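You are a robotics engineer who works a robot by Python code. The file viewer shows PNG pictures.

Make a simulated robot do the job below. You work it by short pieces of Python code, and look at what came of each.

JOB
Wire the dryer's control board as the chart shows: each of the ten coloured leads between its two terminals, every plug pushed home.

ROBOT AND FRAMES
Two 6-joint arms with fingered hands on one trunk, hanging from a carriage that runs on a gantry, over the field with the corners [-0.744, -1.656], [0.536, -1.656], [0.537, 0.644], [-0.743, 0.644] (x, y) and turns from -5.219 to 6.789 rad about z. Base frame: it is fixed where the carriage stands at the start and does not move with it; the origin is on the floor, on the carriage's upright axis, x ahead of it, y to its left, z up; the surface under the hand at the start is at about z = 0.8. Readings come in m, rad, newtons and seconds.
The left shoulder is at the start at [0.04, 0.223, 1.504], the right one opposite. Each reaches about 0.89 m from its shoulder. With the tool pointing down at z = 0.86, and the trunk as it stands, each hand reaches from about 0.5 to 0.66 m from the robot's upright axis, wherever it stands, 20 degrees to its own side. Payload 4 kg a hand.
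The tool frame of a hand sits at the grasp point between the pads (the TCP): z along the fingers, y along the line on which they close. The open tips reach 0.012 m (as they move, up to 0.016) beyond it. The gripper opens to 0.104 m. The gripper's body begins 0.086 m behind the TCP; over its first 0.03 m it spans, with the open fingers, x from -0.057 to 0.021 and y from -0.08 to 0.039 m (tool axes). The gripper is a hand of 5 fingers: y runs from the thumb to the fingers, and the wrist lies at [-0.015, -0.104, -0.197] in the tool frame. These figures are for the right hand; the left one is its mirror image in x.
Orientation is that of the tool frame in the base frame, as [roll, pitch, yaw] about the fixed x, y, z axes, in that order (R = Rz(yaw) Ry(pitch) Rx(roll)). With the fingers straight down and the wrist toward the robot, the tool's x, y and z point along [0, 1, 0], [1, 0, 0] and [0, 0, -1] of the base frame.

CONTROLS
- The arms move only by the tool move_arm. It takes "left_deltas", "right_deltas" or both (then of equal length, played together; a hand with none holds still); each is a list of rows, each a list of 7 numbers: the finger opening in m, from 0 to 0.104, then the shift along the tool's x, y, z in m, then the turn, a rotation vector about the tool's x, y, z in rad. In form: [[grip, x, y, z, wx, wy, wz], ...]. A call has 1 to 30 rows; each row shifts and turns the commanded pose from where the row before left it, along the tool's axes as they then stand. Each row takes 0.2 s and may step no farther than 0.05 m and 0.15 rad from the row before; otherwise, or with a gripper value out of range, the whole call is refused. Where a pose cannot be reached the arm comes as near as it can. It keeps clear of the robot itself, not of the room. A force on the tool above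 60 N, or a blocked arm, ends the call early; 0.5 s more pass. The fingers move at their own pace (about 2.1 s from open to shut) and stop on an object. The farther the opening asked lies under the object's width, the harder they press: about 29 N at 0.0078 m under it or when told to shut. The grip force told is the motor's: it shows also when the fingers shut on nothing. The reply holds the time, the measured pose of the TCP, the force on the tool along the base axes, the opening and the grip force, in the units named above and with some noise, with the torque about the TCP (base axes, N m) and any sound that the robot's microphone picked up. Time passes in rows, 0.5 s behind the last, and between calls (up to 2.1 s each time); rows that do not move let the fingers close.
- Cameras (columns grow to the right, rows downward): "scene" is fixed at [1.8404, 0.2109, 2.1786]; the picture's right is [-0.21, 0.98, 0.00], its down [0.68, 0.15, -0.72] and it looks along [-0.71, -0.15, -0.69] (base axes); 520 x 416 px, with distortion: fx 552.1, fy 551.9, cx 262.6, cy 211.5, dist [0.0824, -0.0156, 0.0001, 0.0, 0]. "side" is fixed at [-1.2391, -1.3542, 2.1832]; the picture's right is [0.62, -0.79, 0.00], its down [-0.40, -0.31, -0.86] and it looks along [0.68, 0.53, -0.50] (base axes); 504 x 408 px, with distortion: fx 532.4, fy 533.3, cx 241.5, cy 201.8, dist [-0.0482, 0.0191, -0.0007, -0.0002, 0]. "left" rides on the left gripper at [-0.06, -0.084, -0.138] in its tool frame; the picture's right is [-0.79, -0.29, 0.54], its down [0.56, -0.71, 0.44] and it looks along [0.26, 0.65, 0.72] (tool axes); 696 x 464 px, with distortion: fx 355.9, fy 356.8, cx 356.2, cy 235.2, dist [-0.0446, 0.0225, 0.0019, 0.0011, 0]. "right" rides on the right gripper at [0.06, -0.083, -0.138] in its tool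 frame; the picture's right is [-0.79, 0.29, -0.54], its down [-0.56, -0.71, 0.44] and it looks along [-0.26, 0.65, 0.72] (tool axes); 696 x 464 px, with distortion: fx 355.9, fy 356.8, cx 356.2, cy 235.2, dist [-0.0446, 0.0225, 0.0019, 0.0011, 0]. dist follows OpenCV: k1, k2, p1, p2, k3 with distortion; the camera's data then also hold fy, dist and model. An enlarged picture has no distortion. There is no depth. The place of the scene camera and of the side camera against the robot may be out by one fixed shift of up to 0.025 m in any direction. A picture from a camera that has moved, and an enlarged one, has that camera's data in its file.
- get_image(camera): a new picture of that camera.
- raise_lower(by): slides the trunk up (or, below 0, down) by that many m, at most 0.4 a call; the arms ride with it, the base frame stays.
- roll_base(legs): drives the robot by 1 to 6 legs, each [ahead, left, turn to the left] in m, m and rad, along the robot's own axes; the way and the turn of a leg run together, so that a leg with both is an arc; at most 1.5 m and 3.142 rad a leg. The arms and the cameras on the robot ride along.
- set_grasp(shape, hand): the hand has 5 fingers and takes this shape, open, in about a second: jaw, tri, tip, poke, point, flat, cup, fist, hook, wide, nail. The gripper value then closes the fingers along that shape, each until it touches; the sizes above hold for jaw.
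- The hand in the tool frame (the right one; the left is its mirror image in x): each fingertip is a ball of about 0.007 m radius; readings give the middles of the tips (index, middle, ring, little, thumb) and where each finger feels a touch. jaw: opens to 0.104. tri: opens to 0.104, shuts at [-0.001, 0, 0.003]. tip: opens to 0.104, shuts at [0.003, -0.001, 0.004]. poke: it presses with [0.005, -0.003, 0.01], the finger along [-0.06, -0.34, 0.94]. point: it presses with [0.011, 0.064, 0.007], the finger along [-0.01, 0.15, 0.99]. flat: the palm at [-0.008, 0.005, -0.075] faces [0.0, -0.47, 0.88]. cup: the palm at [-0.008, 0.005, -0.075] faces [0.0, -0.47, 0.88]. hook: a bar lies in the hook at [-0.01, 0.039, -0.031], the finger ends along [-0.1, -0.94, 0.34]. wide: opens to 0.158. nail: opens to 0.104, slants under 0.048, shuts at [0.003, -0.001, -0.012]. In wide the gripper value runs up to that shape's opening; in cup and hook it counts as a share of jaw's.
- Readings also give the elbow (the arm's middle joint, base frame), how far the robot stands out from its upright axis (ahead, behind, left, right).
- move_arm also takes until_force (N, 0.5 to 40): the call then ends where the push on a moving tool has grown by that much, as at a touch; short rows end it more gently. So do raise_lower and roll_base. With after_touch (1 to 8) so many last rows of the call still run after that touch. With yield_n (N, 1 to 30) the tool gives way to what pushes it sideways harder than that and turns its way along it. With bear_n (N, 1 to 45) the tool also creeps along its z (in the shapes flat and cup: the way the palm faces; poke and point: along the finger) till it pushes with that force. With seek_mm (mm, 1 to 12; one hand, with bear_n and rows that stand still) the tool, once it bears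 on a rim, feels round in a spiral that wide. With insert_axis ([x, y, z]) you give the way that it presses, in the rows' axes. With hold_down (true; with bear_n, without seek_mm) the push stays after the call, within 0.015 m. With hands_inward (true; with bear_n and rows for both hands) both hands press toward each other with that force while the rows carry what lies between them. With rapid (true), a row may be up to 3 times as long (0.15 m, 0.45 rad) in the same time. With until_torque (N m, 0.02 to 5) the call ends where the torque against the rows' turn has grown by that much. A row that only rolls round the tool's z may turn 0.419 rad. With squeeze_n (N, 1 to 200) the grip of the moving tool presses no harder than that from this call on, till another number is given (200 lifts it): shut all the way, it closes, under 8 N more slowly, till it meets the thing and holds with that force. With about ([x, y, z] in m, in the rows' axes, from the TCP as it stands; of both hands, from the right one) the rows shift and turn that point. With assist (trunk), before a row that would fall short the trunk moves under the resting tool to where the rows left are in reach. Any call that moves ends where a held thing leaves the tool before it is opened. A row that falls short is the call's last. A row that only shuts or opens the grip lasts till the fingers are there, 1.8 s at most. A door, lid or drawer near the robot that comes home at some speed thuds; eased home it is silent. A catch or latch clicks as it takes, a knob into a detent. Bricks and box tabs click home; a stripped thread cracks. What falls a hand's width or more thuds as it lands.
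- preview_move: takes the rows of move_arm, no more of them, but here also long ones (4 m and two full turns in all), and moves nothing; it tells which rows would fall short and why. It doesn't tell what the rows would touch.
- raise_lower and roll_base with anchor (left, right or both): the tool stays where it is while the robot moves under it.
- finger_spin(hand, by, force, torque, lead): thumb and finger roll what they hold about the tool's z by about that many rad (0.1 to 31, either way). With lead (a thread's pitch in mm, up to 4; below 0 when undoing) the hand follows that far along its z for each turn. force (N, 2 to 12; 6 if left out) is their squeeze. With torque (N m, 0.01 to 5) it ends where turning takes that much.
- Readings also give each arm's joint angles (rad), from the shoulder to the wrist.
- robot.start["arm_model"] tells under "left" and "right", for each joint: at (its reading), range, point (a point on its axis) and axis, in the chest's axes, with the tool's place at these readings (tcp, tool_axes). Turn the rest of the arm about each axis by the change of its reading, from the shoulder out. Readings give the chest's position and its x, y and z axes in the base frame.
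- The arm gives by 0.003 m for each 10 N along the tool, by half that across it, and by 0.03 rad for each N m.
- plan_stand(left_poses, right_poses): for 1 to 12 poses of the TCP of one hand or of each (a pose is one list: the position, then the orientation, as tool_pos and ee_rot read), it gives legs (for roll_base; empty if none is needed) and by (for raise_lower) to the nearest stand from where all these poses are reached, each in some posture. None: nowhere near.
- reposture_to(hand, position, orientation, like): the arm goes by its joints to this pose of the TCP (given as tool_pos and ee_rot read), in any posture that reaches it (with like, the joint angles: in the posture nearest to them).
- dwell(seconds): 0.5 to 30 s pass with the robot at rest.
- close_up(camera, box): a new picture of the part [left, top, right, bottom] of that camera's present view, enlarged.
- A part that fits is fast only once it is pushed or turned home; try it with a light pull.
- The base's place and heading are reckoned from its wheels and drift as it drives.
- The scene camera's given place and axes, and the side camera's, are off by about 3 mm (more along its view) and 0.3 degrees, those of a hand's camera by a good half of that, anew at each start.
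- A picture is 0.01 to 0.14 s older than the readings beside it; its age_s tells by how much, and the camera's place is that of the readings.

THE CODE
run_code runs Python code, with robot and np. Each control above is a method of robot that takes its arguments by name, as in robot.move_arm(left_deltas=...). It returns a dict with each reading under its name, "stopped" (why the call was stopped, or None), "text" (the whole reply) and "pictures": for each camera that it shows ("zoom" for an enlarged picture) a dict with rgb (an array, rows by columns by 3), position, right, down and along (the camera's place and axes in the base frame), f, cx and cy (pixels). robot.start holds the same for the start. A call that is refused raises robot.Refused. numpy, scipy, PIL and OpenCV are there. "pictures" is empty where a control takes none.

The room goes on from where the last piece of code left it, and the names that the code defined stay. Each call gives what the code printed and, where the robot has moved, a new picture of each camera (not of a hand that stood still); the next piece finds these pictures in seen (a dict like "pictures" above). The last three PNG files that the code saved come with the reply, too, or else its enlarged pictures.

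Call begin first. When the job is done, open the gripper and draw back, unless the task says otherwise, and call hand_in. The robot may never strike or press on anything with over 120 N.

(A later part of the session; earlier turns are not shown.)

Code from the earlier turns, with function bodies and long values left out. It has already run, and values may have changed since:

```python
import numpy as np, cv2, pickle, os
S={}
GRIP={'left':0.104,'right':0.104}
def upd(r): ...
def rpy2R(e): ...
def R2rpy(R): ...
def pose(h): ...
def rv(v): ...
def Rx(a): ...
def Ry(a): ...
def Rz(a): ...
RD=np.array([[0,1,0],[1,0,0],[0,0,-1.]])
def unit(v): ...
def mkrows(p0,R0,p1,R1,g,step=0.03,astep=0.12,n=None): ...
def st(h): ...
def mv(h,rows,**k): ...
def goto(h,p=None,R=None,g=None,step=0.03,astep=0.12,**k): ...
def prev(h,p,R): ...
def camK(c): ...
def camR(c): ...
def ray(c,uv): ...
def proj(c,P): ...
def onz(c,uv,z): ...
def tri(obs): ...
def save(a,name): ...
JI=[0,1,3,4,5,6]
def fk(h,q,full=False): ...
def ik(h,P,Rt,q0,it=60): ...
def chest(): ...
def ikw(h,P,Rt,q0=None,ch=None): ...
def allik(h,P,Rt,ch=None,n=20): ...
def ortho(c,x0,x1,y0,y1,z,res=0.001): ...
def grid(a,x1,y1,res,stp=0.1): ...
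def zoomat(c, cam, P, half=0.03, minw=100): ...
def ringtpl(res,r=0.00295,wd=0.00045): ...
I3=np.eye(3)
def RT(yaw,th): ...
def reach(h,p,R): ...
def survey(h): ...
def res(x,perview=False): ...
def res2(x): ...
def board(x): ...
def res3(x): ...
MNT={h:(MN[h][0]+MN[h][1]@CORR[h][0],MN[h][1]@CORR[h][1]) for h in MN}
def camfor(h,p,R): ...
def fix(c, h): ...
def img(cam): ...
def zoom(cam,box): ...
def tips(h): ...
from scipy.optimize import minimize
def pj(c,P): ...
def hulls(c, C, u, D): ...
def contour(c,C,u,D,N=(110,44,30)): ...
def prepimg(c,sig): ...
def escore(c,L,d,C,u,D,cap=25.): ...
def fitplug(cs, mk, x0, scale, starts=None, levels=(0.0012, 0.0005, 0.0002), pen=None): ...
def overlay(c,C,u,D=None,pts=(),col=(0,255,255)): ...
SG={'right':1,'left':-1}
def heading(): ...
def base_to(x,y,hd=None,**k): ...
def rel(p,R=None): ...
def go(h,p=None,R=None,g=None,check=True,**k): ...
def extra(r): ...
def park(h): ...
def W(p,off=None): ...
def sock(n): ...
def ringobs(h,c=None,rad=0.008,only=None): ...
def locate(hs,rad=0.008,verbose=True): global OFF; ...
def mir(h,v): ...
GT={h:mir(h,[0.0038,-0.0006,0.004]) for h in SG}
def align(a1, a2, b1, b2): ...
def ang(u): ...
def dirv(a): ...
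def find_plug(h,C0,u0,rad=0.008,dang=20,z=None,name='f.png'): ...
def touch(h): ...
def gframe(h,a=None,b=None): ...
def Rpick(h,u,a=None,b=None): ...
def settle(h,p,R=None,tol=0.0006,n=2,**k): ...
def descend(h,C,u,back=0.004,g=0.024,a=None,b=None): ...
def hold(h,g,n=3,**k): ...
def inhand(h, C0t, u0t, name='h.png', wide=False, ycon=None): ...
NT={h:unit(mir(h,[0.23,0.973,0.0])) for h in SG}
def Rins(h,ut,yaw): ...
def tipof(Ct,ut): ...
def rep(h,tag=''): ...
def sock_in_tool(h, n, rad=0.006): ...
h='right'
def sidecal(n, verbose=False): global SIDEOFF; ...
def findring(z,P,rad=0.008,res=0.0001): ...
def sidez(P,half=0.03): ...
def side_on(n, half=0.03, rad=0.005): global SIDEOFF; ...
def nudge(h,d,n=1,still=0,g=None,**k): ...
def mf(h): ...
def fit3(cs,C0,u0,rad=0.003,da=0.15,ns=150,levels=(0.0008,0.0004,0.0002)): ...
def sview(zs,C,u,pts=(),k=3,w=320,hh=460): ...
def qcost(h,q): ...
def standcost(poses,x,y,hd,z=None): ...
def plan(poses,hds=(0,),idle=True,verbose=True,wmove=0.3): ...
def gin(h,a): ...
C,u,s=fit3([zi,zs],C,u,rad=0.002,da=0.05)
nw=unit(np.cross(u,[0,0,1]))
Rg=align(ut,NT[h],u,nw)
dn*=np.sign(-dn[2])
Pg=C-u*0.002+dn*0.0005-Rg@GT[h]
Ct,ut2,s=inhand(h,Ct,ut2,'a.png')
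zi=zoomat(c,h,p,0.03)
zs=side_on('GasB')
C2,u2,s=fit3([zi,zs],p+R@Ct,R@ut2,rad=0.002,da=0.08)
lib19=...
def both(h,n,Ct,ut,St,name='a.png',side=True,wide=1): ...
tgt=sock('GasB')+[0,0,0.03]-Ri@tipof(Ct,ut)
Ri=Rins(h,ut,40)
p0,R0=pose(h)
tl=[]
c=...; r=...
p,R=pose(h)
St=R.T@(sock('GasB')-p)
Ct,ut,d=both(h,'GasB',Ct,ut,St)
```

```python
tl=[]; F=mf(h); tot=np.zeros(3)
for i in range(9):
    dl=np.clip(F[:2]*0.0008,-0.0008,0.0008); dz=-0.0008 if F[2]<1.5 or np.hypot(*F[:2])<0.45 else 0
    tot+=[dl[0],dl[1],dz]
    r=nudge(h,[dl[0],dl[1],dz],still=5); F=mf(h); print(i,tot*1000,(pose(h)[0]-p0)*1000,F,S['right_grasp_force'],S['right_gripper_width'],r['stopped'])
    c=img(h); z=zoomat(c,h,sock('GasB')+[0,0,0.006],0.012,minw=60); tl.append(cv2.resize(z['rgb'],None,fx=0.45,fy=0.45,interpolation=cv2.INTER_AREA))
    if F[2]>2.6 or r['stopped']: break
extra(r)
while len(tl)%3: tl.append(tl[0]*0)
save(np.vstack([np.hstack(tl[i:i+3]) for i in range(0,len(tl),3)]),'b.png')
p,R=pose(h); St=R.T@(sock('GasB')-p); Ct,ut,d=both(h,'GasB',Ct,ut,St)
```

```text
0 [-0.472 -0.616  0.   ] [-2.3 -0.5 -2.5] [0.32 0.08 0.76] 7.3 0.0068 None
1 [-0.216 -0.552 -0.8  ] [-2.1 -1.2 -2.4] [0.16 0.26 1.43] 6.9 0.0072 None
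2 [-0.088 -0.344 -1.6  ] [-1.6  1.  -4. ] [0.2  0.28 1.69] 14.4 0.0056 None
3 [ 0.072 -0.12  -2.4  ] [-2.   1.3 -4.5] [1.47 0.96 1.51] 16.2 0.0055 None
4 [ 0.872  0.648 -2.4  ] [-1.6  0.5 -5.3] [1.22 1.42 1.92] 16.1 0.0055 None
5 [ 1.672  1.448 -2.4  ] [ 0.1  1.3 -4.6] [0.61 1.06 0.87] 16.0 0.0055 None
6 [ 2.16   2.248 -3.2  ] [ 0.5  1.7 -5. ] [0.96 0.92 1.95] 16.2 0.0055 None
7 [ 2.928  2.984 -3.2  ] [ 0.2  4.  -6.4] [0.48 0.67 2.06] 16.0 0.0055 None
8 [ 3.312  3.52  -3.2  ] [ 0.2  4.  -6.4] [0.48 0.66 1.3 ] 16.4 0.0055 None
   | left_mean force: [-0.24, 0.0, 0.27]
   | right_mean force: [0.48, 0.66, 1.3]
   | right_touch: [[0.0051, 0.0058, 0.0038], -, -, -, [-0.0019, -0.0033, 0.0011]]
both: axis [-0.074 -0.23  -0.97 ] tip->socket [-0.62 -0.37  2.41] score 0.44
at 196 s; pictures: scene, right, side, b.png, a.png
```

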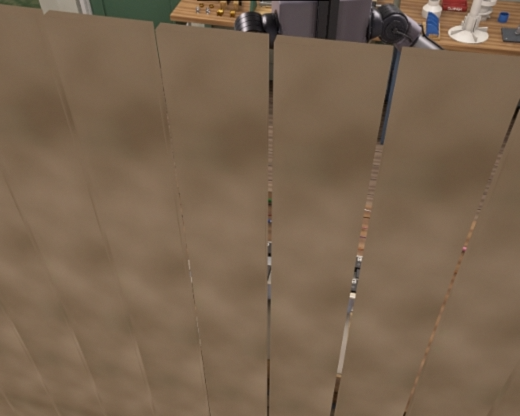

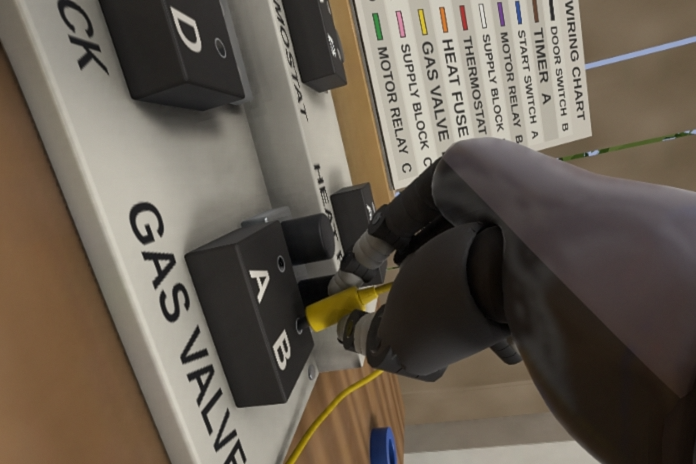

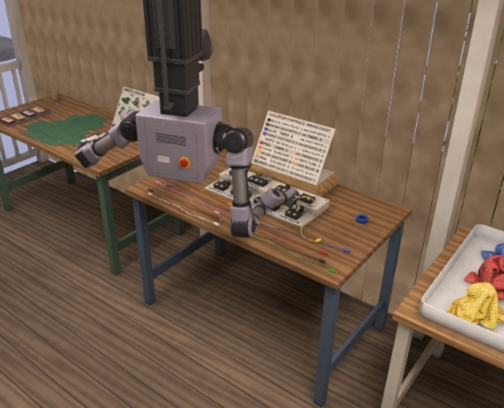

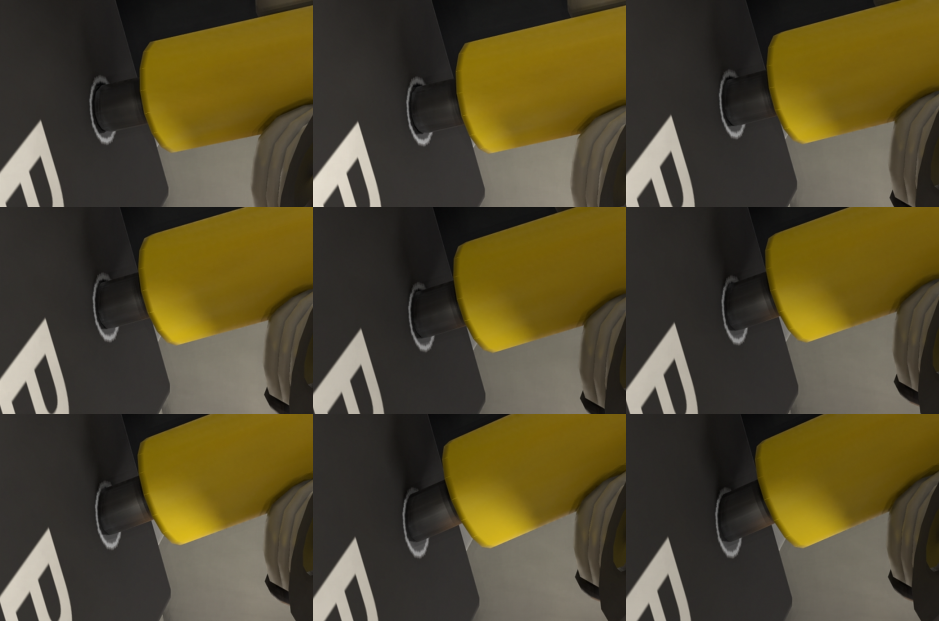

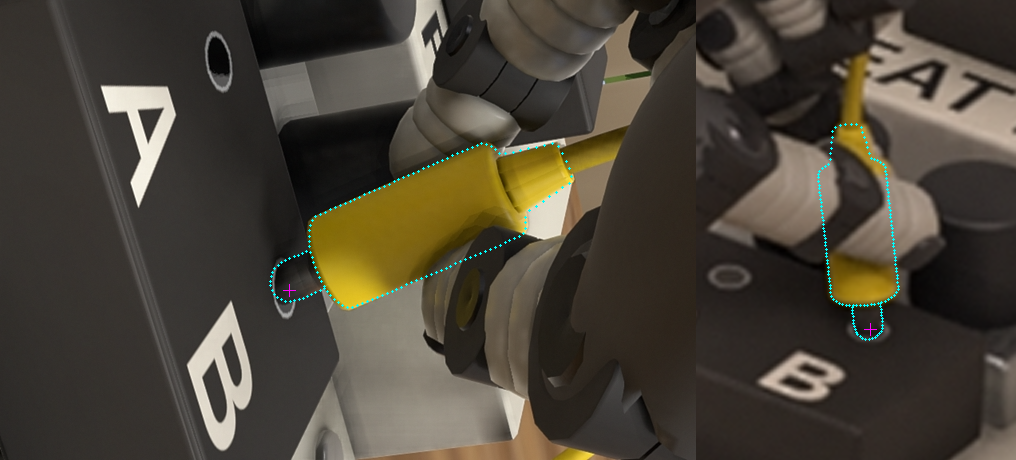

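```python
tl=[]
nudge(h,[-0.0025,-0.005,0],n=4,still=4); rep(h); print(mf(h))
p,R=pose(h); St=R.T@(sock('GasB')-p); Ct,ut,d=both(h,'GasB',Ct,ut,St,wide=3)
p1=pose(h)[0]
for i in range(9):
    r=nudge(h,[0,0,-0.001],still=3); F=mf(h); print(i,(pose(h)[0]-p1)*1000,F,S['right_grasp_force'],S['right_gripper_width'],tips(h)[[0,4]].ravel()*1000,r['stopped'],[l for l in r['text'].split('\n') if 'sound' in l or 'click' in l])
    c=img(h); z=zoomat(c,h,sock('GasB')+[0,0,0.012],0.018,minw=60); tl.append(cv2.resize(z['rgb'],None,fx=0.45,fy=0.45,interpolation=cv2.INTER_AREA))
    if F[2]>12 or r['stopped']: break
extra(r)
while len(tl)%3: tl.append(tl[0]*0)
save(np.vstack([np.hstack(tl[i:i+3]) for i in range(0,len(tl),3)]),'b.png')
p,R=pose(h); St=R.T@(sock('GasB')-p); Ct,ut,d=both(h,'GasB',Ct,ut,St,wide=3)
```

```text
t 198.0 w 0.0054 gf 15.6 F [1.5, 2.3, 2.2] tips [ 6.1  9.6  4.1 -4.7 -6.8  2.8] touch [[0.005, 0.0058, 0.0024], -, -, -, [-0.0009, -0.0029, 0.0009]] 
[2.08 2.47 1.96]
both: axis [-0.086 -0.125 -0.988] tip->socket [ 0.42 -0.18  1.58] score 0.43
0 [-0.3 -0.1 -0.2] [1.92 3.01 3.39] 16.1 0.0054 [ 6.1  9.6  4.1 -4.7 -6.8  2.8] None []
1 [ 0.9 -0.2 -2.3] [2.54 2.31 4.32] 16.0 0.0054 [ 6.1  9.6  4.1 -5.3 -7.   1.4] None []
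2 [ 1.9 -0.9 -1.6] [2.23 2.85 4.95] 15.8 0.0054 [ 6.1  9.6  4.1 -5.3 -7.   1.4] None []
3 [ 2.3 -0.8 -1.9] [2.29 2.94 6.01] 16.1 0.0055 [ 6.1  9.6  4.1 -5.3 -6.4  1.5] None []
4 [ 2.  -1.5 -3.1] [2.17 2.12 6.78] 16.4 0.0055 [ 6.1  9.6  4.1 -5.3 -6.4  1.5] None []
5 [ 1.9 -1.4 -3.3] [1.9  2.48 6.31] 16.3 0.0042 [ 6.1  9.6  4.1 -5.9 -6.2  2. ] None []
6 [ 1.8 -2.  -4.2] [3.01 2.14 7.92] 16.1 0.0038 [ 6.1  9.6  4.1 -6.3 -4.8  1.1] None []
7 [ 1.  -1.8 -5.4] [3.56 0.86 5.76] 16.0 0.0038 [ 5.1  4.3  2.1 -3.1  0.9  0. ] None []
8 [ 2.4 -2.4 -6.6] [3.23 0.28 6.02] 15.9 0.0032 [ 5.1  4.3  2.1 -3.7  1.5 -1.2] None []
   | left_mean force: [-0.06, -0.04, 0.23]
   | right_mean force: [3.23, 0.28, 6.02]
both: axis [-0.109 -0.295 -0.949] tip->socket [-1.58  1.67  5.09] score 0.32
at 207 s; pictures: scene, right, side, b.png, a.png
```

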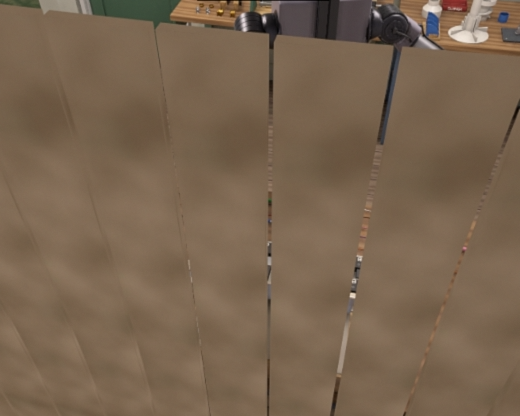

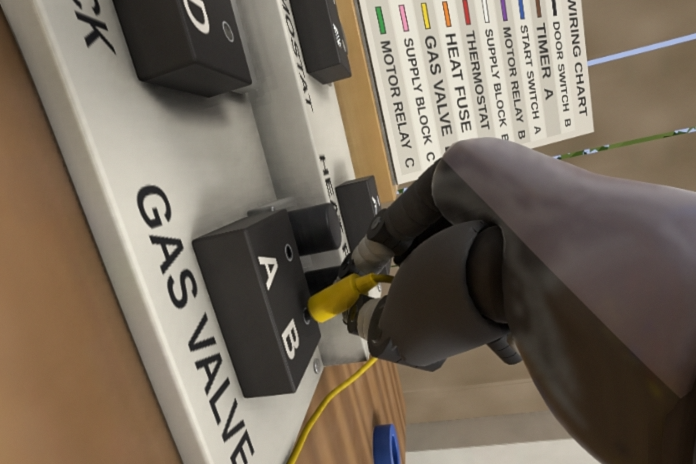

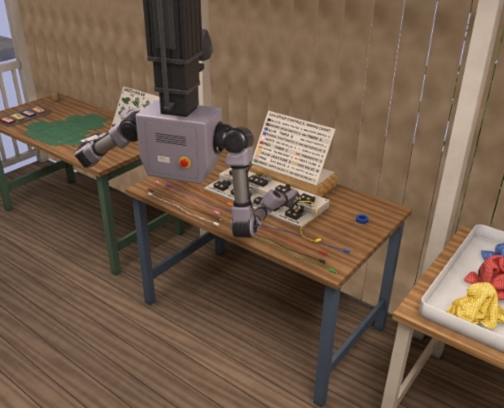

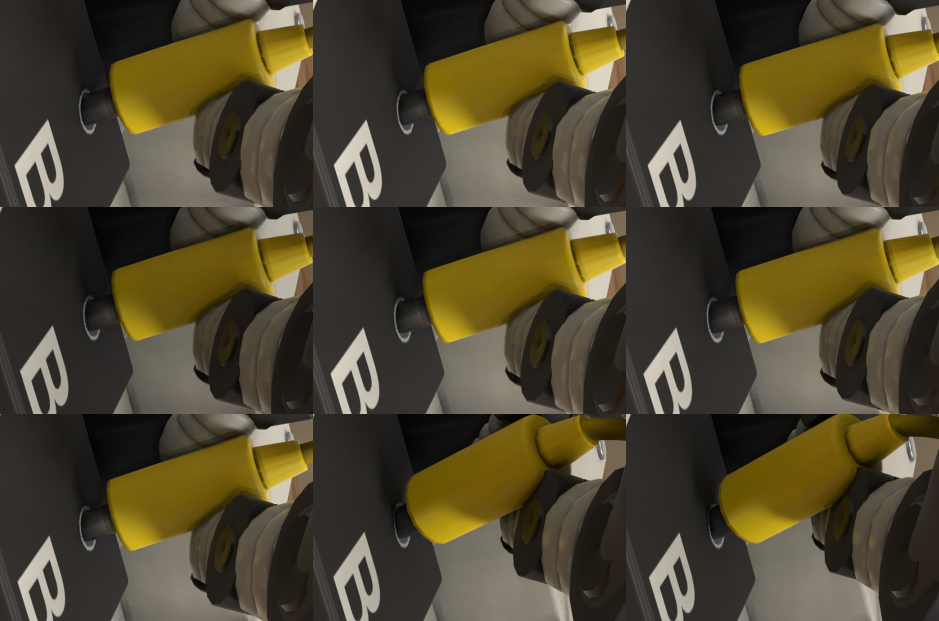

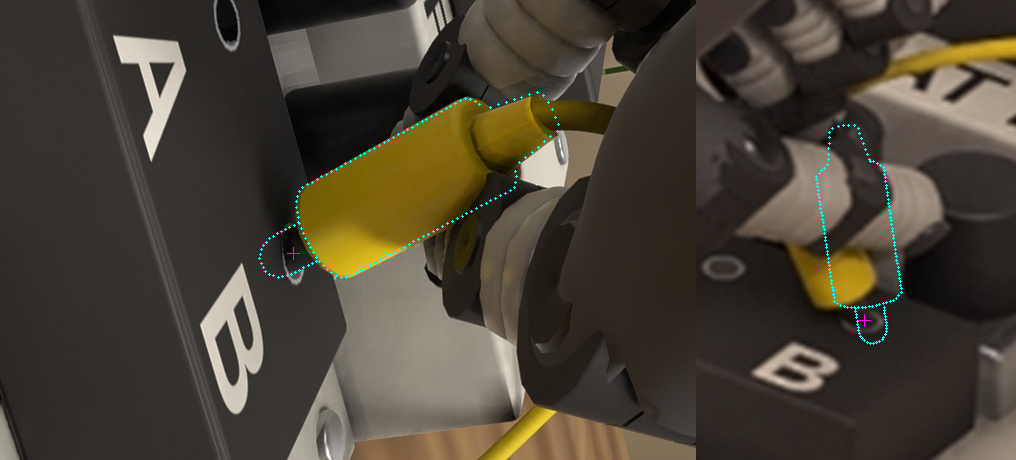

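```python
nudge(h,[0.001,0,0.006],n=3,still=4); rep(h); print(mf(h))
c=img(h); zi=zoomat(c,h,sock('GasB')+[0,0,0.02],0.04); zs=side_on('GasB'); save(np.hstack([zi['rgb'][:408],zs['rgb']]),'b.png')
```

```text
t 208.5 w 0.0 gf 4.6 F [0.6, 0.2, 1.4] tips [ 6.3  9.3  4.9 -1.2 -4.3  2.7] touch [[0.0081, 0.01, -0.0119], -, -, -, [0.006, -0.0034, -0.0018]] 
[ 0.74 -0.32  0.4 ]
at 208 s; pictures: scene, right, side, b.png
```

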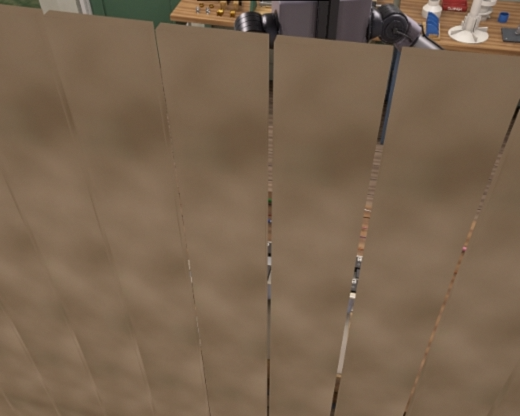

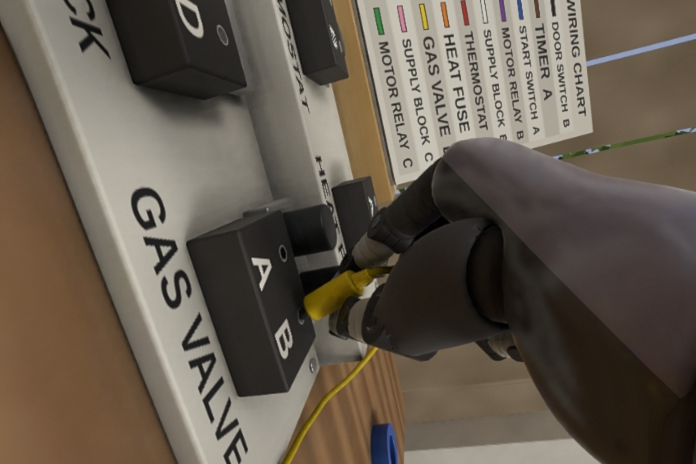

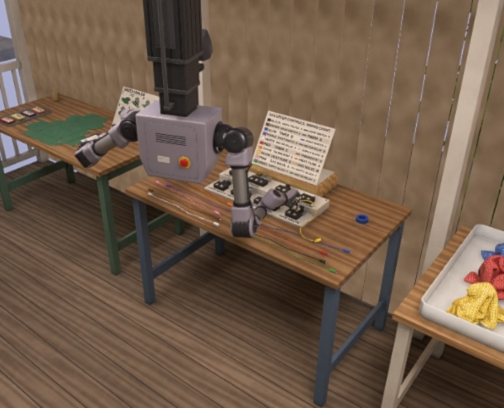

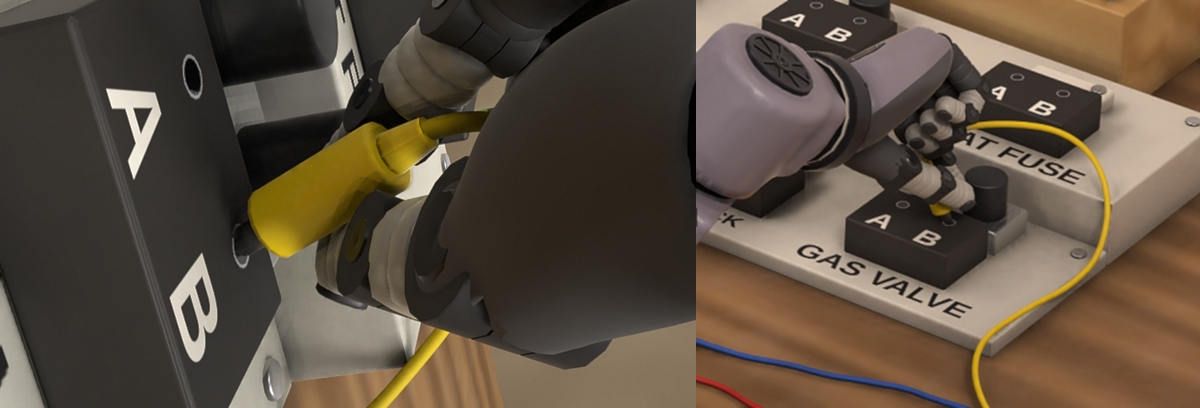

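```python
nudge(h,[0,0,0.015],n=5,still=1); rep(h)
c=img(h); p,R=pose(h); zi=zoomat(c,h,p,0.04); zs=side_on('GasB'); save(np.hstack([zi['rgb'][:408],zs['rgb']]),'b.png')
```

```text
t 210.2 w 0.0 gf 10.2 F [1.1, -0.3, -0.5] tips [ 5.9  2.6  3.4 -3.1 -0.2  1.8] touch None stopped in row 6 (right hand): the held thing left the tool; the commanded pose is now the
at 210 s; pictures: scene, right, side, b.png
```

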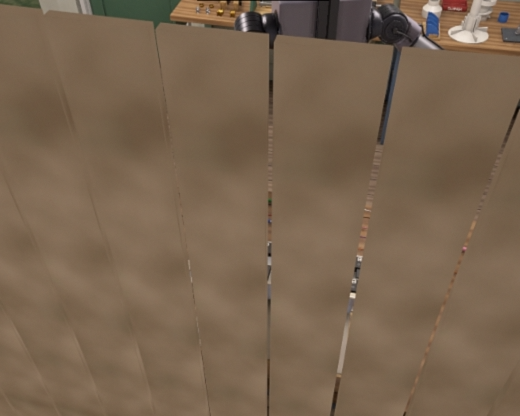

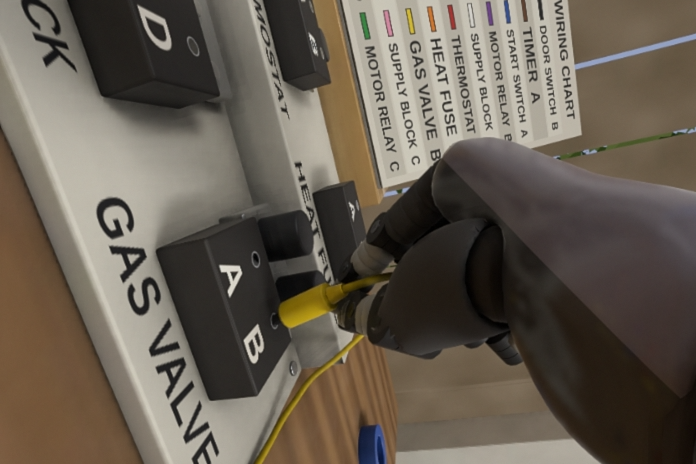

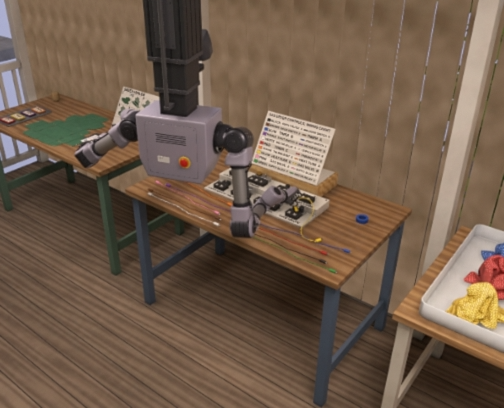

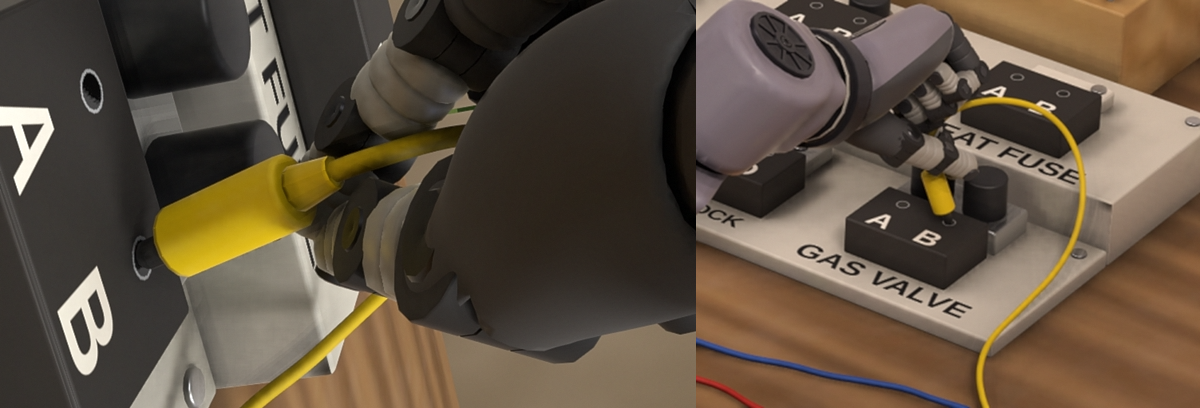

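```python
tl=[]
def snap():
    zs=side_on('GasB'); tl.append(zs['rgb'][60:330,130:480])
hold(h,0.035,5); snap()
p,R=pose(h); dw=np.array([0.64,-0.77,0])
for i in range(5):
    nudge(h,-dw*0.009+[0,0,0.007],n=3,still=1); snap()
save(np.vstack([np.hstack(tl[i:i+3]) for i in range(0,6,3)]),'b.png')
rep(h)
c=img(h); zi=zoomat(c,h,sock('GasB')+[0,0,0.015],0.04); save(zi['rgb'],'a.png')
```

```text
t 217.9 w 0.0349 gf 0.0 F [-0.6, -0.4, -1.1] tips [  8.8  24.1   3.8  -0.2 -24.3   2.7] touch None
at 218 s; pictures: scene, right, side, b.png, a.png
```

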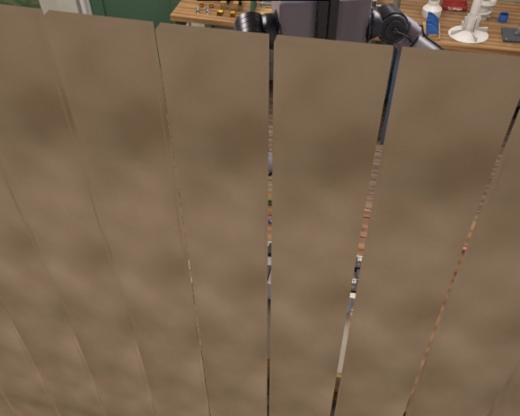

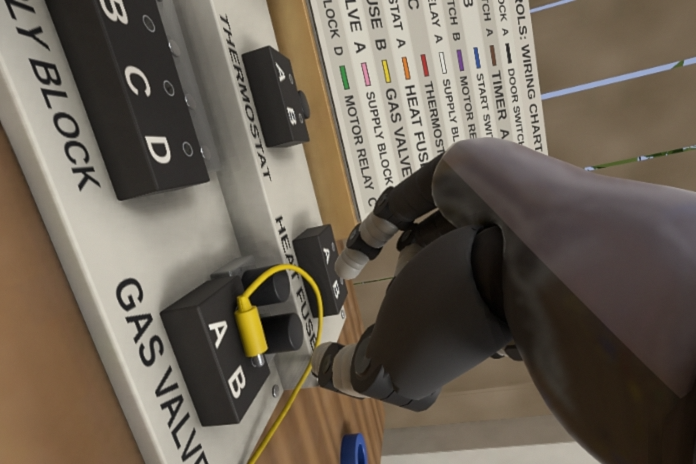

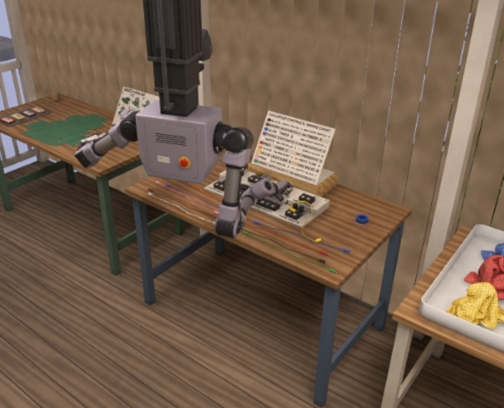

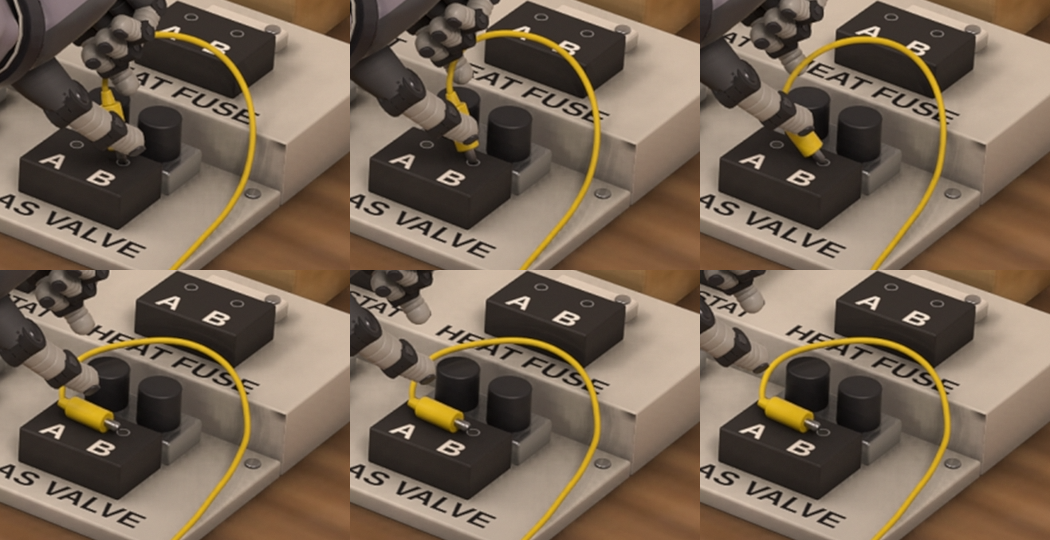

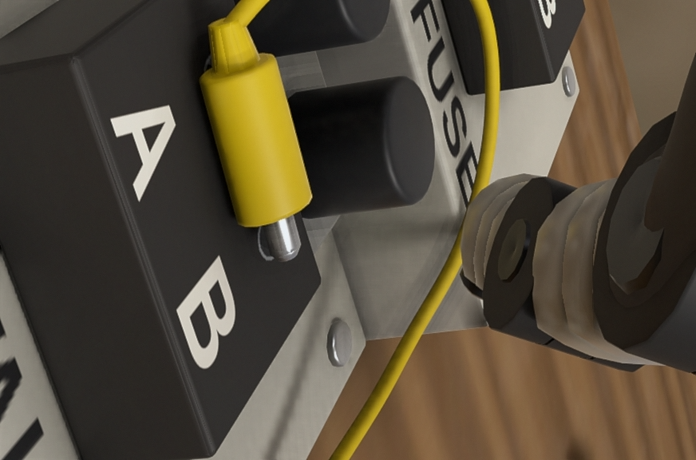

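```python
go(h,pose(h)[0]+[-0.02,0.0,0.06])
upd(robot.set_grasp(shape='tri',hand='left'))
for g in (0.035,0.02,0.01):
    hold('left',g,6); print(g,tips('left').ravel()*1000)
hold('left',0.035,4)
ch=(np.zeros(3),I3)
for y1,e in [(45,0),(30,0),(45,20),(45,35),(30,25),(60,0),(60,25)]:
    R1=RT(y1,90-e); uu=-R1[:,0]; R2=align([0,0,1],[0,1,0],uu,-R1[:,2])
    for P in ([0.5,0,-0.42],[0.58,0,-0.42],[0.52,0.06,-0.42],[0.52,-0.06,-0.42]):
        q1,o1=ikw('right',P,R1,[0.1,0.3,0,1.5,1,-1,0],ch); q2,o2=ikw('left',P,R2,[0.1,0.3,0,1.5,0,-1,0],ch)
        print(y1,e,P,q1[JI].round(2) if o1 else 'X',q2[JI].round(2) if o2 else 'X')
```

```text
0.035 [ -8.2  25.3   4.1   9.9  25.2   3.6  26.1  -6.8 -54.6  42.3 -10.  -62.2   0.2 -25.1   3. ]
0.02 [ -6.8  17.2   4.1  10.   16.9   3.3  26.1  -6.8 -54.6  42.3 -10.  -62.2   0.3 -17.5   2.5]
0.01 [ -7.3  12.5   3.9   9.7  11.8   4.4  26.1  -6.8 -54.6  42.3 -10.  -62.2   0.  -12.6   4.2]
45 0 [0.5, 0, -0.42] X X
45 0 [0.58, 0, -0.42] X X
45 0 [0.52, 0.06, -0.42] X X
45 0 [0.52, -0.06, -0.42] X X
30 0 [0.5, 0, -0.42] [ 0.45  0.    0.97  1.59 -1.45 -0.15] X
30 0 [0.58, 0, -0.42] X X
30 0 [0.52, 0.06, -0.42] [ 0.58 -0.1   0.75  1.53 -1.38 -0.25] [ 0.34 -0.35  1.67  0.2  -1.65 -0.94]
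30 0 [0.52, -0.06, -0.42] [ 0.58  0.1   0.75  1.67 -1.53 -0.24] X
45 20 [0.5, 0, -0.42] [ 0.58 -0.06  0.98  1.24 -1.64 -0.25] X
45 20 [0.58, 0, -0.42] X [ 0.29 -0.4   1.59  0.31 -1.16 -0.84]
45 20 [0.52, 0.06, -0.42] [ 0.72 -0.15  0.71  1.18 -1.53 -0.34] [ 0.11 -0.3   1.87  0.42 -1.28 -0.84]
45 20 [0.52, -0.06, -0.42] [ 0.7   0.05  0.76  1.31 -1.68 -0.36] X
45 35 [0.5, 0, -0.42] [ 0.49 -0.12  1.25  0.99 -1.65 -0.25] [-0.05 -0.4   1.9   0.63 -1.07 -1.06]
45 35 [0.58, 0, -0.42] X [ 0.19 -0.31  1.63  0.67 -0.97 -1.01]
45 35 [0.52, 0.06, -0.42] [ 0.58 -0.23  1.07  0.9  -1.55 -0.28] [ 0.01 -0.18  1.89  0.78 -1.04 -0.96]
45 35 [0.52, -0.06, -0.42] [ 0.56  0.01  1.14  1.11 -1.67 -0.3 ] X
30 25 [0.5, 0, -0.42] [ 0.34 -0.08  1.4   1.12 -1.46 -0.06] [ 0.12 -0.34  1.82  0.59 -1.38 -1.04]
30 25 [0.58, 0, -0.42] [ 0.66 -0.06  0.88  1.18 -1.37 -0.23] [ 0.36 -0.26  1.51  0.67 -1.27 -1.03]
30 25 [0.52, 0.06, -0.42] [ 0.42 -0.2   1.25  1.01 -1.39 -0.09] [ 0.18 -0.13  1.79  0.78 -1.36 -0.98]
30 25 [0.52, -0.06, -0.42] [ 0.41  0.06  1.29  1.26 -1.47 -0.1 ] X
60 0 [0.5, 0, -0.42] X X
60 0 [0.58, 0, -0.42] X X
60 0 [0.52, 0.06, -0.42] X X
60 0 [0.52, -0.06, -0.42] X X
60 25 [0.5, 0, -0.42] X X
60 25 [0.58, 0, -0.42] X X
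60 25 [0.52, 0.06, -0.42] X X
60 25 [0.52, -0.06, -0.42] X X
at 228 s; pictures: scene, right, side
```

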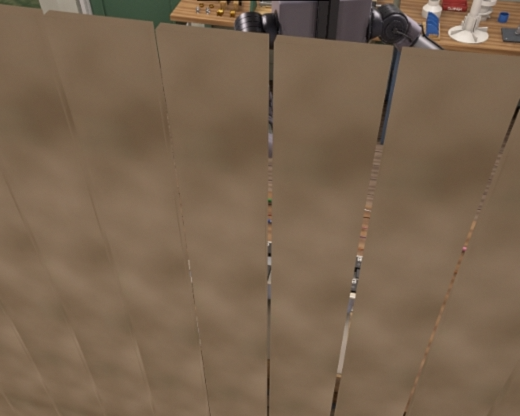

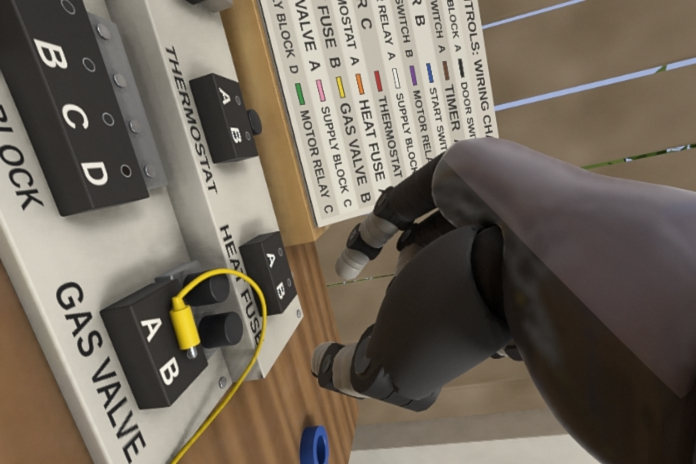

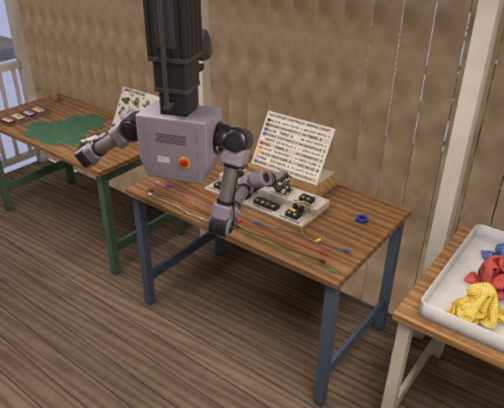

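```python
lib20=r'''
def fkw(h,q):
    c,C=chest(); p,R=fk(h,q); return c+C@p,C@R
def rows_via(h,poses,g=None):
    p,R=pose(h); rows=[]; g=GRIP[h] if g is None else g
    for p1,R1 in poses:
        rows+=mkrows(p,R,p1,R1,g,n=1); p,R=p1,R1
    return rows
'''
open('lib20.py','w').write(lib20); exec(lib20)
qc=np.array(S['left_joint angles'])
for q0,q3 in [(-0.3,1.9),(0,1.8),(0.2,1.7),(0.4,1.5),(0.6,1.3),(0.8,1.2),(0.2,1.2)]:
    qa=np.array([q0,0.2,0,q3,0.6,-1.0,-0.3]); qs=[qc+(qa-qc)*t for t in (0.25,0.5,0.75,1)]
    q1s=np.arange(0.15,-0.41,-0.05)
    for v in q1s: q=qa.copy(); q[1]=v; qs.append(q)
    t=robot.preview_move(left_deltas=rows_via('left',[fkw('left',q) for q in qs]))['text'].split('\n')[0]
    import re
    m=re.search(r'\(row (\d+)',t); print(q0,q3,(round(q1s[int(m.group(1))-5],2) if m and int(m.group(1))>4 else None),t[:130])
```

```text
-0.3 1.9 -0.25 left hand would fall short: row 13, 14, 15, 16 (row 13: the arm would meet the robot's body; short by 0.022 m and 0.052 rad; anoth
0 1.8 -0.25 left hand would fall short: row 13, 14, 15, 16 (row 13: the arm would meet the robot's body; short by 0.021 m and 0.052 rad; anoth
0.2 1.7 -0.25 left hand would fall short: row 13, 14, 15, 16 (row 13: the arm would meet the robot's body; short by 0.026 m and 0.052 rad; anoth
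0.4 1.5 -0.25 left hand would fall short: row 13, 14, 15, 16 (row 13: the arm would meet the robot's body; short by 0.01 m and 0.017 rad; anothe
0.6 1.3 -0.35 left hand would fall short: row 15, 16 (row 15: the arm would meet the robot's body; short by 0.028 m and 0.035 rad; another postu
0.8 1.2 -0.4 left hand would fall short: row 16 (row 16: the arm would meet the robot's body; short by 0.021 m and 0.035 rad; another posture o
0.2 1.2 -0.25 left hand would fall short: row 13, 14, 15, 16 (row 13: the arm would meet the robot's body; short by 0.035 m and 0.052 rad; the l
at 228 s; pictures: scene, side
```

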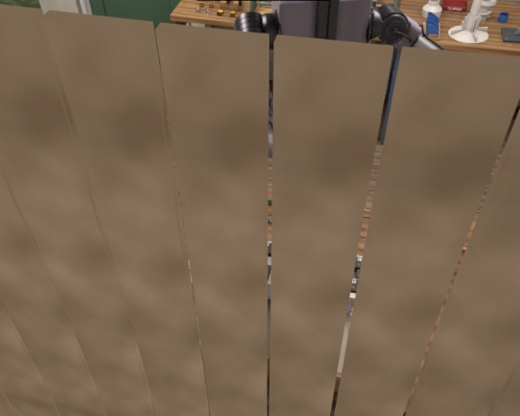

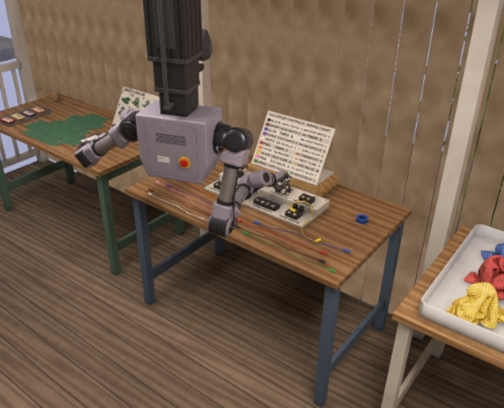

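```python
lib21=r'''
def qcost(h,q):
    return (max(0,-0.02-q[1])*8)**2+(max(0,q[1]-0.9)*2)**2+(max(0,0.8-q[3])*4)**2+(max(0,q[3]-2.1)*4)**2+(max(0,q[5]+0.5)*4)**2+(max(0,-1.6-q[5])*4)**2+(max(0,abs(q[4])-1.7)*2)**2+(max(0,abs(q[6])-1.9)*2)**2+0.15*((q[1]-0.3)**2+(q[3]-1.55)**2+(q[5]+0.95)**2+0.2*q[4]**2+0.1*q[6]**2)+(max(0,-0.45-q[0])*3)**2
'''
open('lib21.py','w').write(lib21); exec(lib21)
def pair(v,a,rho):
    R1=Rz(v[0])@Rx(v[1])@Ry(v[2])@RD
    ut,dt=gframe('right',a,0); uu=-(R1@ut); n=R1@NT['right']
    y2=rv(uu*np.radians(rho))@n
    R2=align([0,0,1],[0,1,0],uu,y2); return R1,R2,uu
R1,R2,uu=pair([45,90,0],0,90); print(R1[:,2],R2[:,1])
for a in (0,20):
  for rho in (90,70,0):
    def f(v):
        R1,R2,uu=pair(v[:3]*57.3,a,rho); P=np.array([v[3],v[4],-0.42])
        return standcost([('right',P,R1),('left',P,R2)],0,0,0,z=1e-9)[0]
    v0=np.array([0.4,0.9,0,0.5,0.03])
    r=minimize(f,v0,method='Nelder-Mead',options=dict(initial_simplex=np.vstack([v0,v0+np.diag([.3,.3,.3,.05,.05])]),maxfev=250))
    v=r.x; R1,R2,uu=pair(v[:3]*57.3,a,rho); P=np.array([v[3],v[4],-0.42])
    print(a,rho,round(r.fun,2),(v[:3]*57.3).round(0),P.round(2),'u',uu.round(2),'y2',R2[:,1].round(2),[q[JI].round(2) for q in standcost([('right',P,R1),('left',P,R2)],0,0,0,z=1e-9)[1]])
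```

```text
[-0.7071  0.7071 -0.    ] [ 0.7071 -0.7071  0.    ]
0 90 1.02 [ 44.  49. -41.] [ 0.67  0.02 -0.42] u [ 0.67 -0.41 -0.62] y2 [-0.08 -0.86  0.5 ] [array([ 0.67, -0.09,  0.79,  1.41, -0.85, -0.73]), array([ 0.54, -0.08,  1.11,  1.22, -1.04, -2.03])]
0 70 0.85 [ 48.  48. -54.] [ 0.67  0.02 -0.42] u [ 0.7  -0.43 -0.57] y2 [ 0.02 -0.79  0.62] [array([ 0.6 , -0.08,  0.8 ,  1.71, -0.78, -1.01]), array([ 0.48, -0.07,  1.15,  1.36, -0.94, -2.01])]
0 0 1.64 [ 31.  44. -53.] [ 0.72  0.   -0.42] u [ 0.57 -0.64 -0.51] y2 [0.67 0.   0.74] [array([ 0.6 , -0.11,  0.79,  1.82, -0.49, -1.19]), array([ 0.58, -0.11,  0.85,  1.83, -0.5 , -1.5 ])]
20 90 0.49 [ 47.  62. -38.] [ 0.63  0.01 -0.42] u [ 0.58 -0.55 -0.61] y2 [-0.1  -0.78  0.61] [array([ 0.58, -0.06,  0.91,  1.43, -1.01, -0.5 ]), array([ 0.46, -0.05,  1.21,  1.35, -1.15, -1.95])]
20 70 0.42 [ 57.  56. -57.] [ 0.61  0.01 -0.42] u [ 0.62 -0.57 -0.54] y2 [-0.02 -0.7   0.71] [array([ 0.43, -0.05,  1.04,  1.65, -0.92, -0.74]), array([ 0.35, -0.05,  1.3 ,  1.48, -1.06, -1.95])]
20 0 0.95 [ 40.  50. -59.] [ 0.67 -0.   -0.42] u [ 0.44 -0.78 -0.45] y2 [ 0.69 -0.03  0.73] [array([ 0.45, -0.08,  1.  ,  1.79, -0.6 , -1.01]), array([ 0.47, -0.08,  0.98,  1.77, -0.67, -1.3 ])]
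at 228 s; pictures: none, as the robot has not moved
```

```python
lib22=r'''
OTH={'left':'right','right':'left'}
MM=np.diag([1,-1,1.]); MT=np.diag([-1,1,1.])
HV=np.array([46,49,-45.]); HRHO=82; HP=np.array([0.66,0.02,-0.40])
G3={h:mir(h,[-0.0012,0.001,0.004]) for h in SG}       # plug axis in the three-finger grip
U1={h:mir(h,-unit([0.972,-0.235,0])) for h in SG}     # pin direction in the picking hand
def handposes(h1):
    # plug place, picker's orientation and taker's orientation, in the base frame
    R1=Rz(HV[0])@Rx(HV[1])@Ry(HV[2])@RD; uu=R1@U1['right']
    R2=align([0,0,1],[0,1,0],uu,rv(uu*np.radians(HRHO))@(R1@NT['right'])); P=HP
    if h1=='left': R1=MM@R1@MT; R2=MM@R2@MT; P=MM@P
    c,C=chest(); return c+C@P,C@R1,C@R2
def gopath(h,poses,g=None,step=0.03,astep=0.12,check=True,**k):
    p,R=pose(h); rows=[]; g=GRIP[h] if g is None else g
    for p1,R1 in poses:
        rows+=mkrows(p,R,p1,R1,g,step,astep); p,R=np.array(p1),R1
    if check:
        pr=rows
        if len(rows)>30:
            p,R=pose(h); pr=[]
            for p1,R1 in poses: pr+=mkrows(p,R,p1,R1,g,n=30//len(poses)); p,R=np.array(p1),R1
        t=robot.preview_move(**{h+'_deltas':pr})['text']
        if not t.startswith('every row'): raise RuntimeError(t.split('\n')[0])
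    r=mv(h,rows,**k)
    if r['stopped'] and 'until_force' not in k: raise RuntimeError('stopped: '+str(r['stopped']))
    return r
def jgo(h,p,R,q0=None,n=6,**k):
    # to a pose along a straight way in joint space
    qc=np.array(S[h+'_joint angles']); q,ok=ikw(h,p,R,[0.1,0.3,0,1.5,0,-1,0] if q0 is None else q0)
    if not ok: q,ok=ikw(h,p,R,qc)
    if not ok: raise RuntimeError('no ik')
    ps=[fkw(h,qc+(q-qc)*t) for t in np.arange(1,n)/n]+[(np.array(p),R)]
    zmin=min(x[0][2] for x in ps); lo=min(pose(h)[0][2],p[2])
    if zmin<lo-0.02: ps=[(np.r_[a[:2],max(a[2],lo-0.01)],b) for a,b in ps]
    return gopath(h,ps,**k)
'''
open('lib22.py','w').write(lib22); exec(lib22)
go('right',pose('right')[0]+[-0.02,0,0.06])
base_to(-0.15,-0.17,0)
P,R1,R2=handposes('right'); uu=R1@U1['right']; print(P,uu)
p1=P+uu*0.004-R1@(GT['right']+[0,0,0.0025])
p2=P-uu*0.007-R2@G3['left']
print(ikw('right',p1,R1,[0.1,0.3,0,1.5,0,-1,0]),ikw('left',p2,R2,[0.1,0.3,0,1.5,0,-1,0]))
jgo('right',p1,R1,g=0.012)
jgo('left',p2-uu*0.07,R2,g=0.032)
print(reach('left',p2,R2)); print(S['left_joint angles'],S['right_joint angles'])
```

```text
Traceback (most recent call last):
  File "code51", line 39, in <module>
    go('right',pose('right')[0]+[-0.02,0,0.06])
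    ~~^^^^^^^^^^^^^^^^^^^^^^^^^^^^^^^^^^^^^^^^^
RuntimeError: right hand would fall short: row 2 (row 2: the arm would meet the robot's body; short by 0.015 m and 0.0 rad; the last pose is in reach with the trunk moved by 0.05 m; with assist the robot looks for a place from which the rows are in reach)
at 228 s; pictures: scene, side
```

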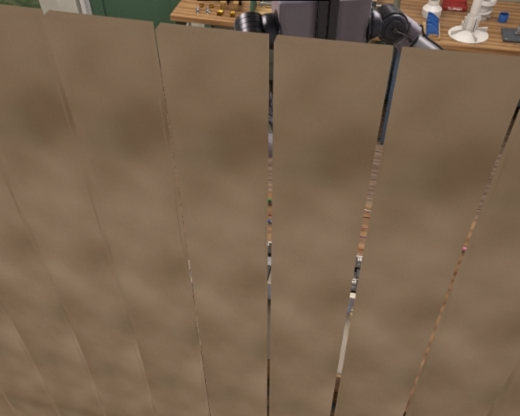

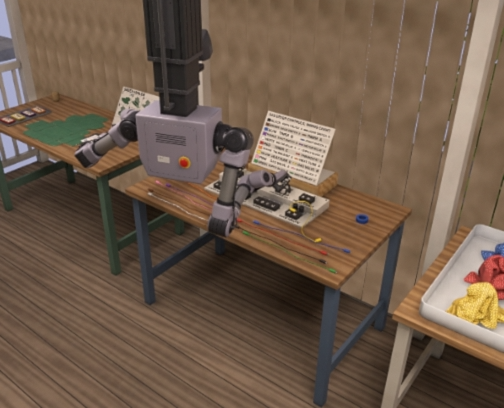

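```python
st('right')
base_to(-0.15,-0.17,0)
P,R1,R2=handposes('right'); uu=R1@U1['right']; print(P,uu)
p1=P+uu*0.004-R1@(GT['right']+[0,0,0.0025])
p2=P-uu*0.007-R2@G3['left']
print(ikw('right',p1,R1,[0.1,0.3,0,1.5,0,-1,0]),ikw('left',p2,R2,[0.1,0.3,0,1.5,0,-1,0]))
jgo('right',p1,R1,g=0.012)
jgo('left',p2-uu*0.07,R2,g=0.032)
print(reach('left',p2,R2)); print(S['left_joint angles'],S['right_joint angles'])
```

```text
right p [ 0.6013 -0.1644  0.9685] rpy [2.777 0.652 1.863] F [0.6, 0.3, 0.3] w 0.0349 gf 0.0 stop None t 228.3
[ 0.5145 -0.143   0.9554] [ 0.6682 -0.4043 -0.6246]
(array([ 0.5761, -0.0843,  0.    ,  0.9716,  1.3981, -0.8623, -0.6607]), True) (array([ 0.4337, -0.1003,  0.    ,  1.3496,  1.1467, -1.0487, -1.8177]), True)
(True, 'every row is in reach')
[0.29, -0.068, 0.0, 1.702, 1.08, -1.154, -1.611] [0.576, -0.086, 0.0, 0.972, 1.391, -0.864, -0.656]
at 240 s; pictures: scene, right, left, side
```

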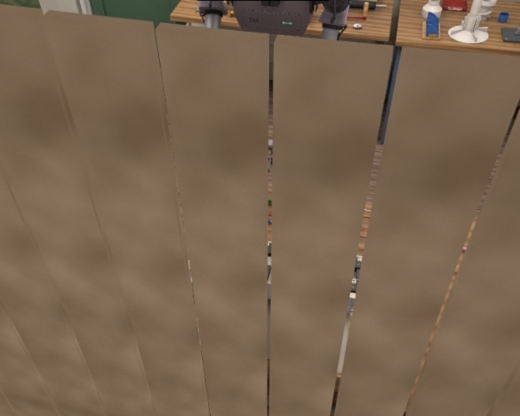

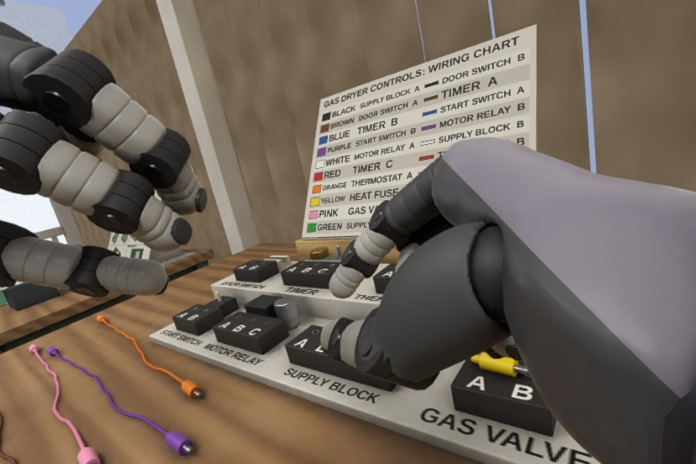

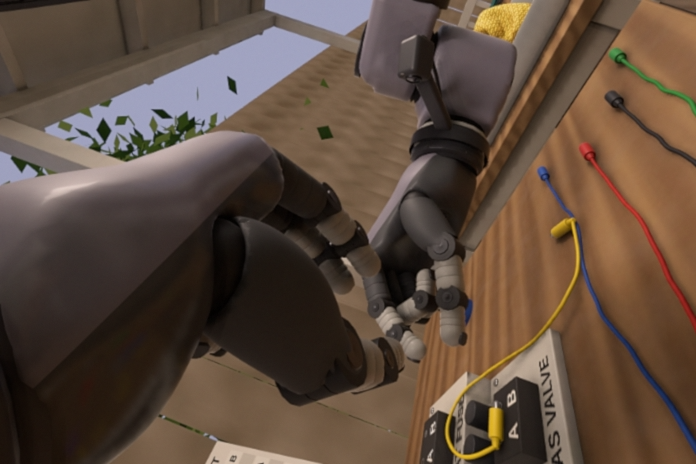

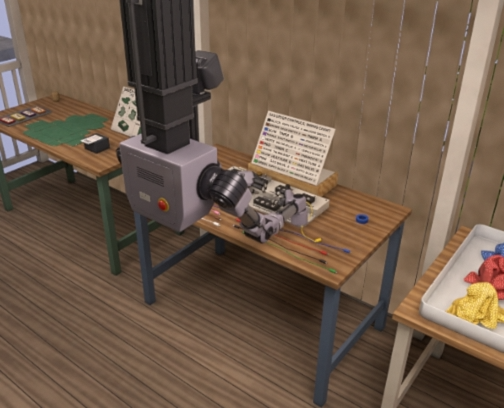

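```python
r=goto('left',p2-uu*0.02,R2,step=0.01); r=goto('left',p2,R2,step=0.003,until_force=2); rep('left'); 
c1=img('right'); a=zoomat(c1,'right',P,0.04)
hold('left',0.009,5); rep('left'); rep('right')
c1=img('right'); b=zoomat(c1,'right',P,0.04); c2=img('left'); d=zoomat(c2,'left',P,0.04)
save(np.vstack([overlay(b,P,uu),overlay(d,P,uu)]),'a.png')
for hh in SG:
    p,R=pose(hh); print(hh,((p+tips(hh)@R.T)-P)*1000)
```

```text
t 242.9 w 0.0317 gf 0.1 F [-0.4, 1.3, 0.3] tips [ -7.8  23.3   3.3   0.6 -24.5   3.5] touch [-, [0.0145, 0.0209, 0.0115], -, -, -] 
 t 245.0 w 0.0092 gf 0.0 F [-2.7, 1.0, 1.7] tips [ -6.4  11.7   4.3  -0.2 -11.9   2.9] touch [-, [0.0137, 0.0094, 0.0123], -, -, -] 
 t 245.0 w 0.0135 gf 0.1 F [1.1, 0.0, -1.0] tips [  7.5  12.3   3.6   0.  -13.2   3.6] touch [[0.012, 0.0129, 0.0003], -, -, -, -] 
right [[ 12.6992  -1.1285   5.192 ]
 [  1.5951 -56.0888   8.0854]
 [  6.5203 -70.266   -1.4978]
 [ 10.96   -84.6742 -12.0407]
 [ -6.0874  -8.3372 -12.1745]]
left [[-10.1922  -8.6231   5.8093]
 [  2.1459  -2.0183  15.8271]
 [-25.7303  42.3299  50.8656]
 [-18.8431  53.9725  63.0088]
 [ -6.6009  14.0449  -2.5945]]
at 245 s; pictures: scene, left, side, a.png
```

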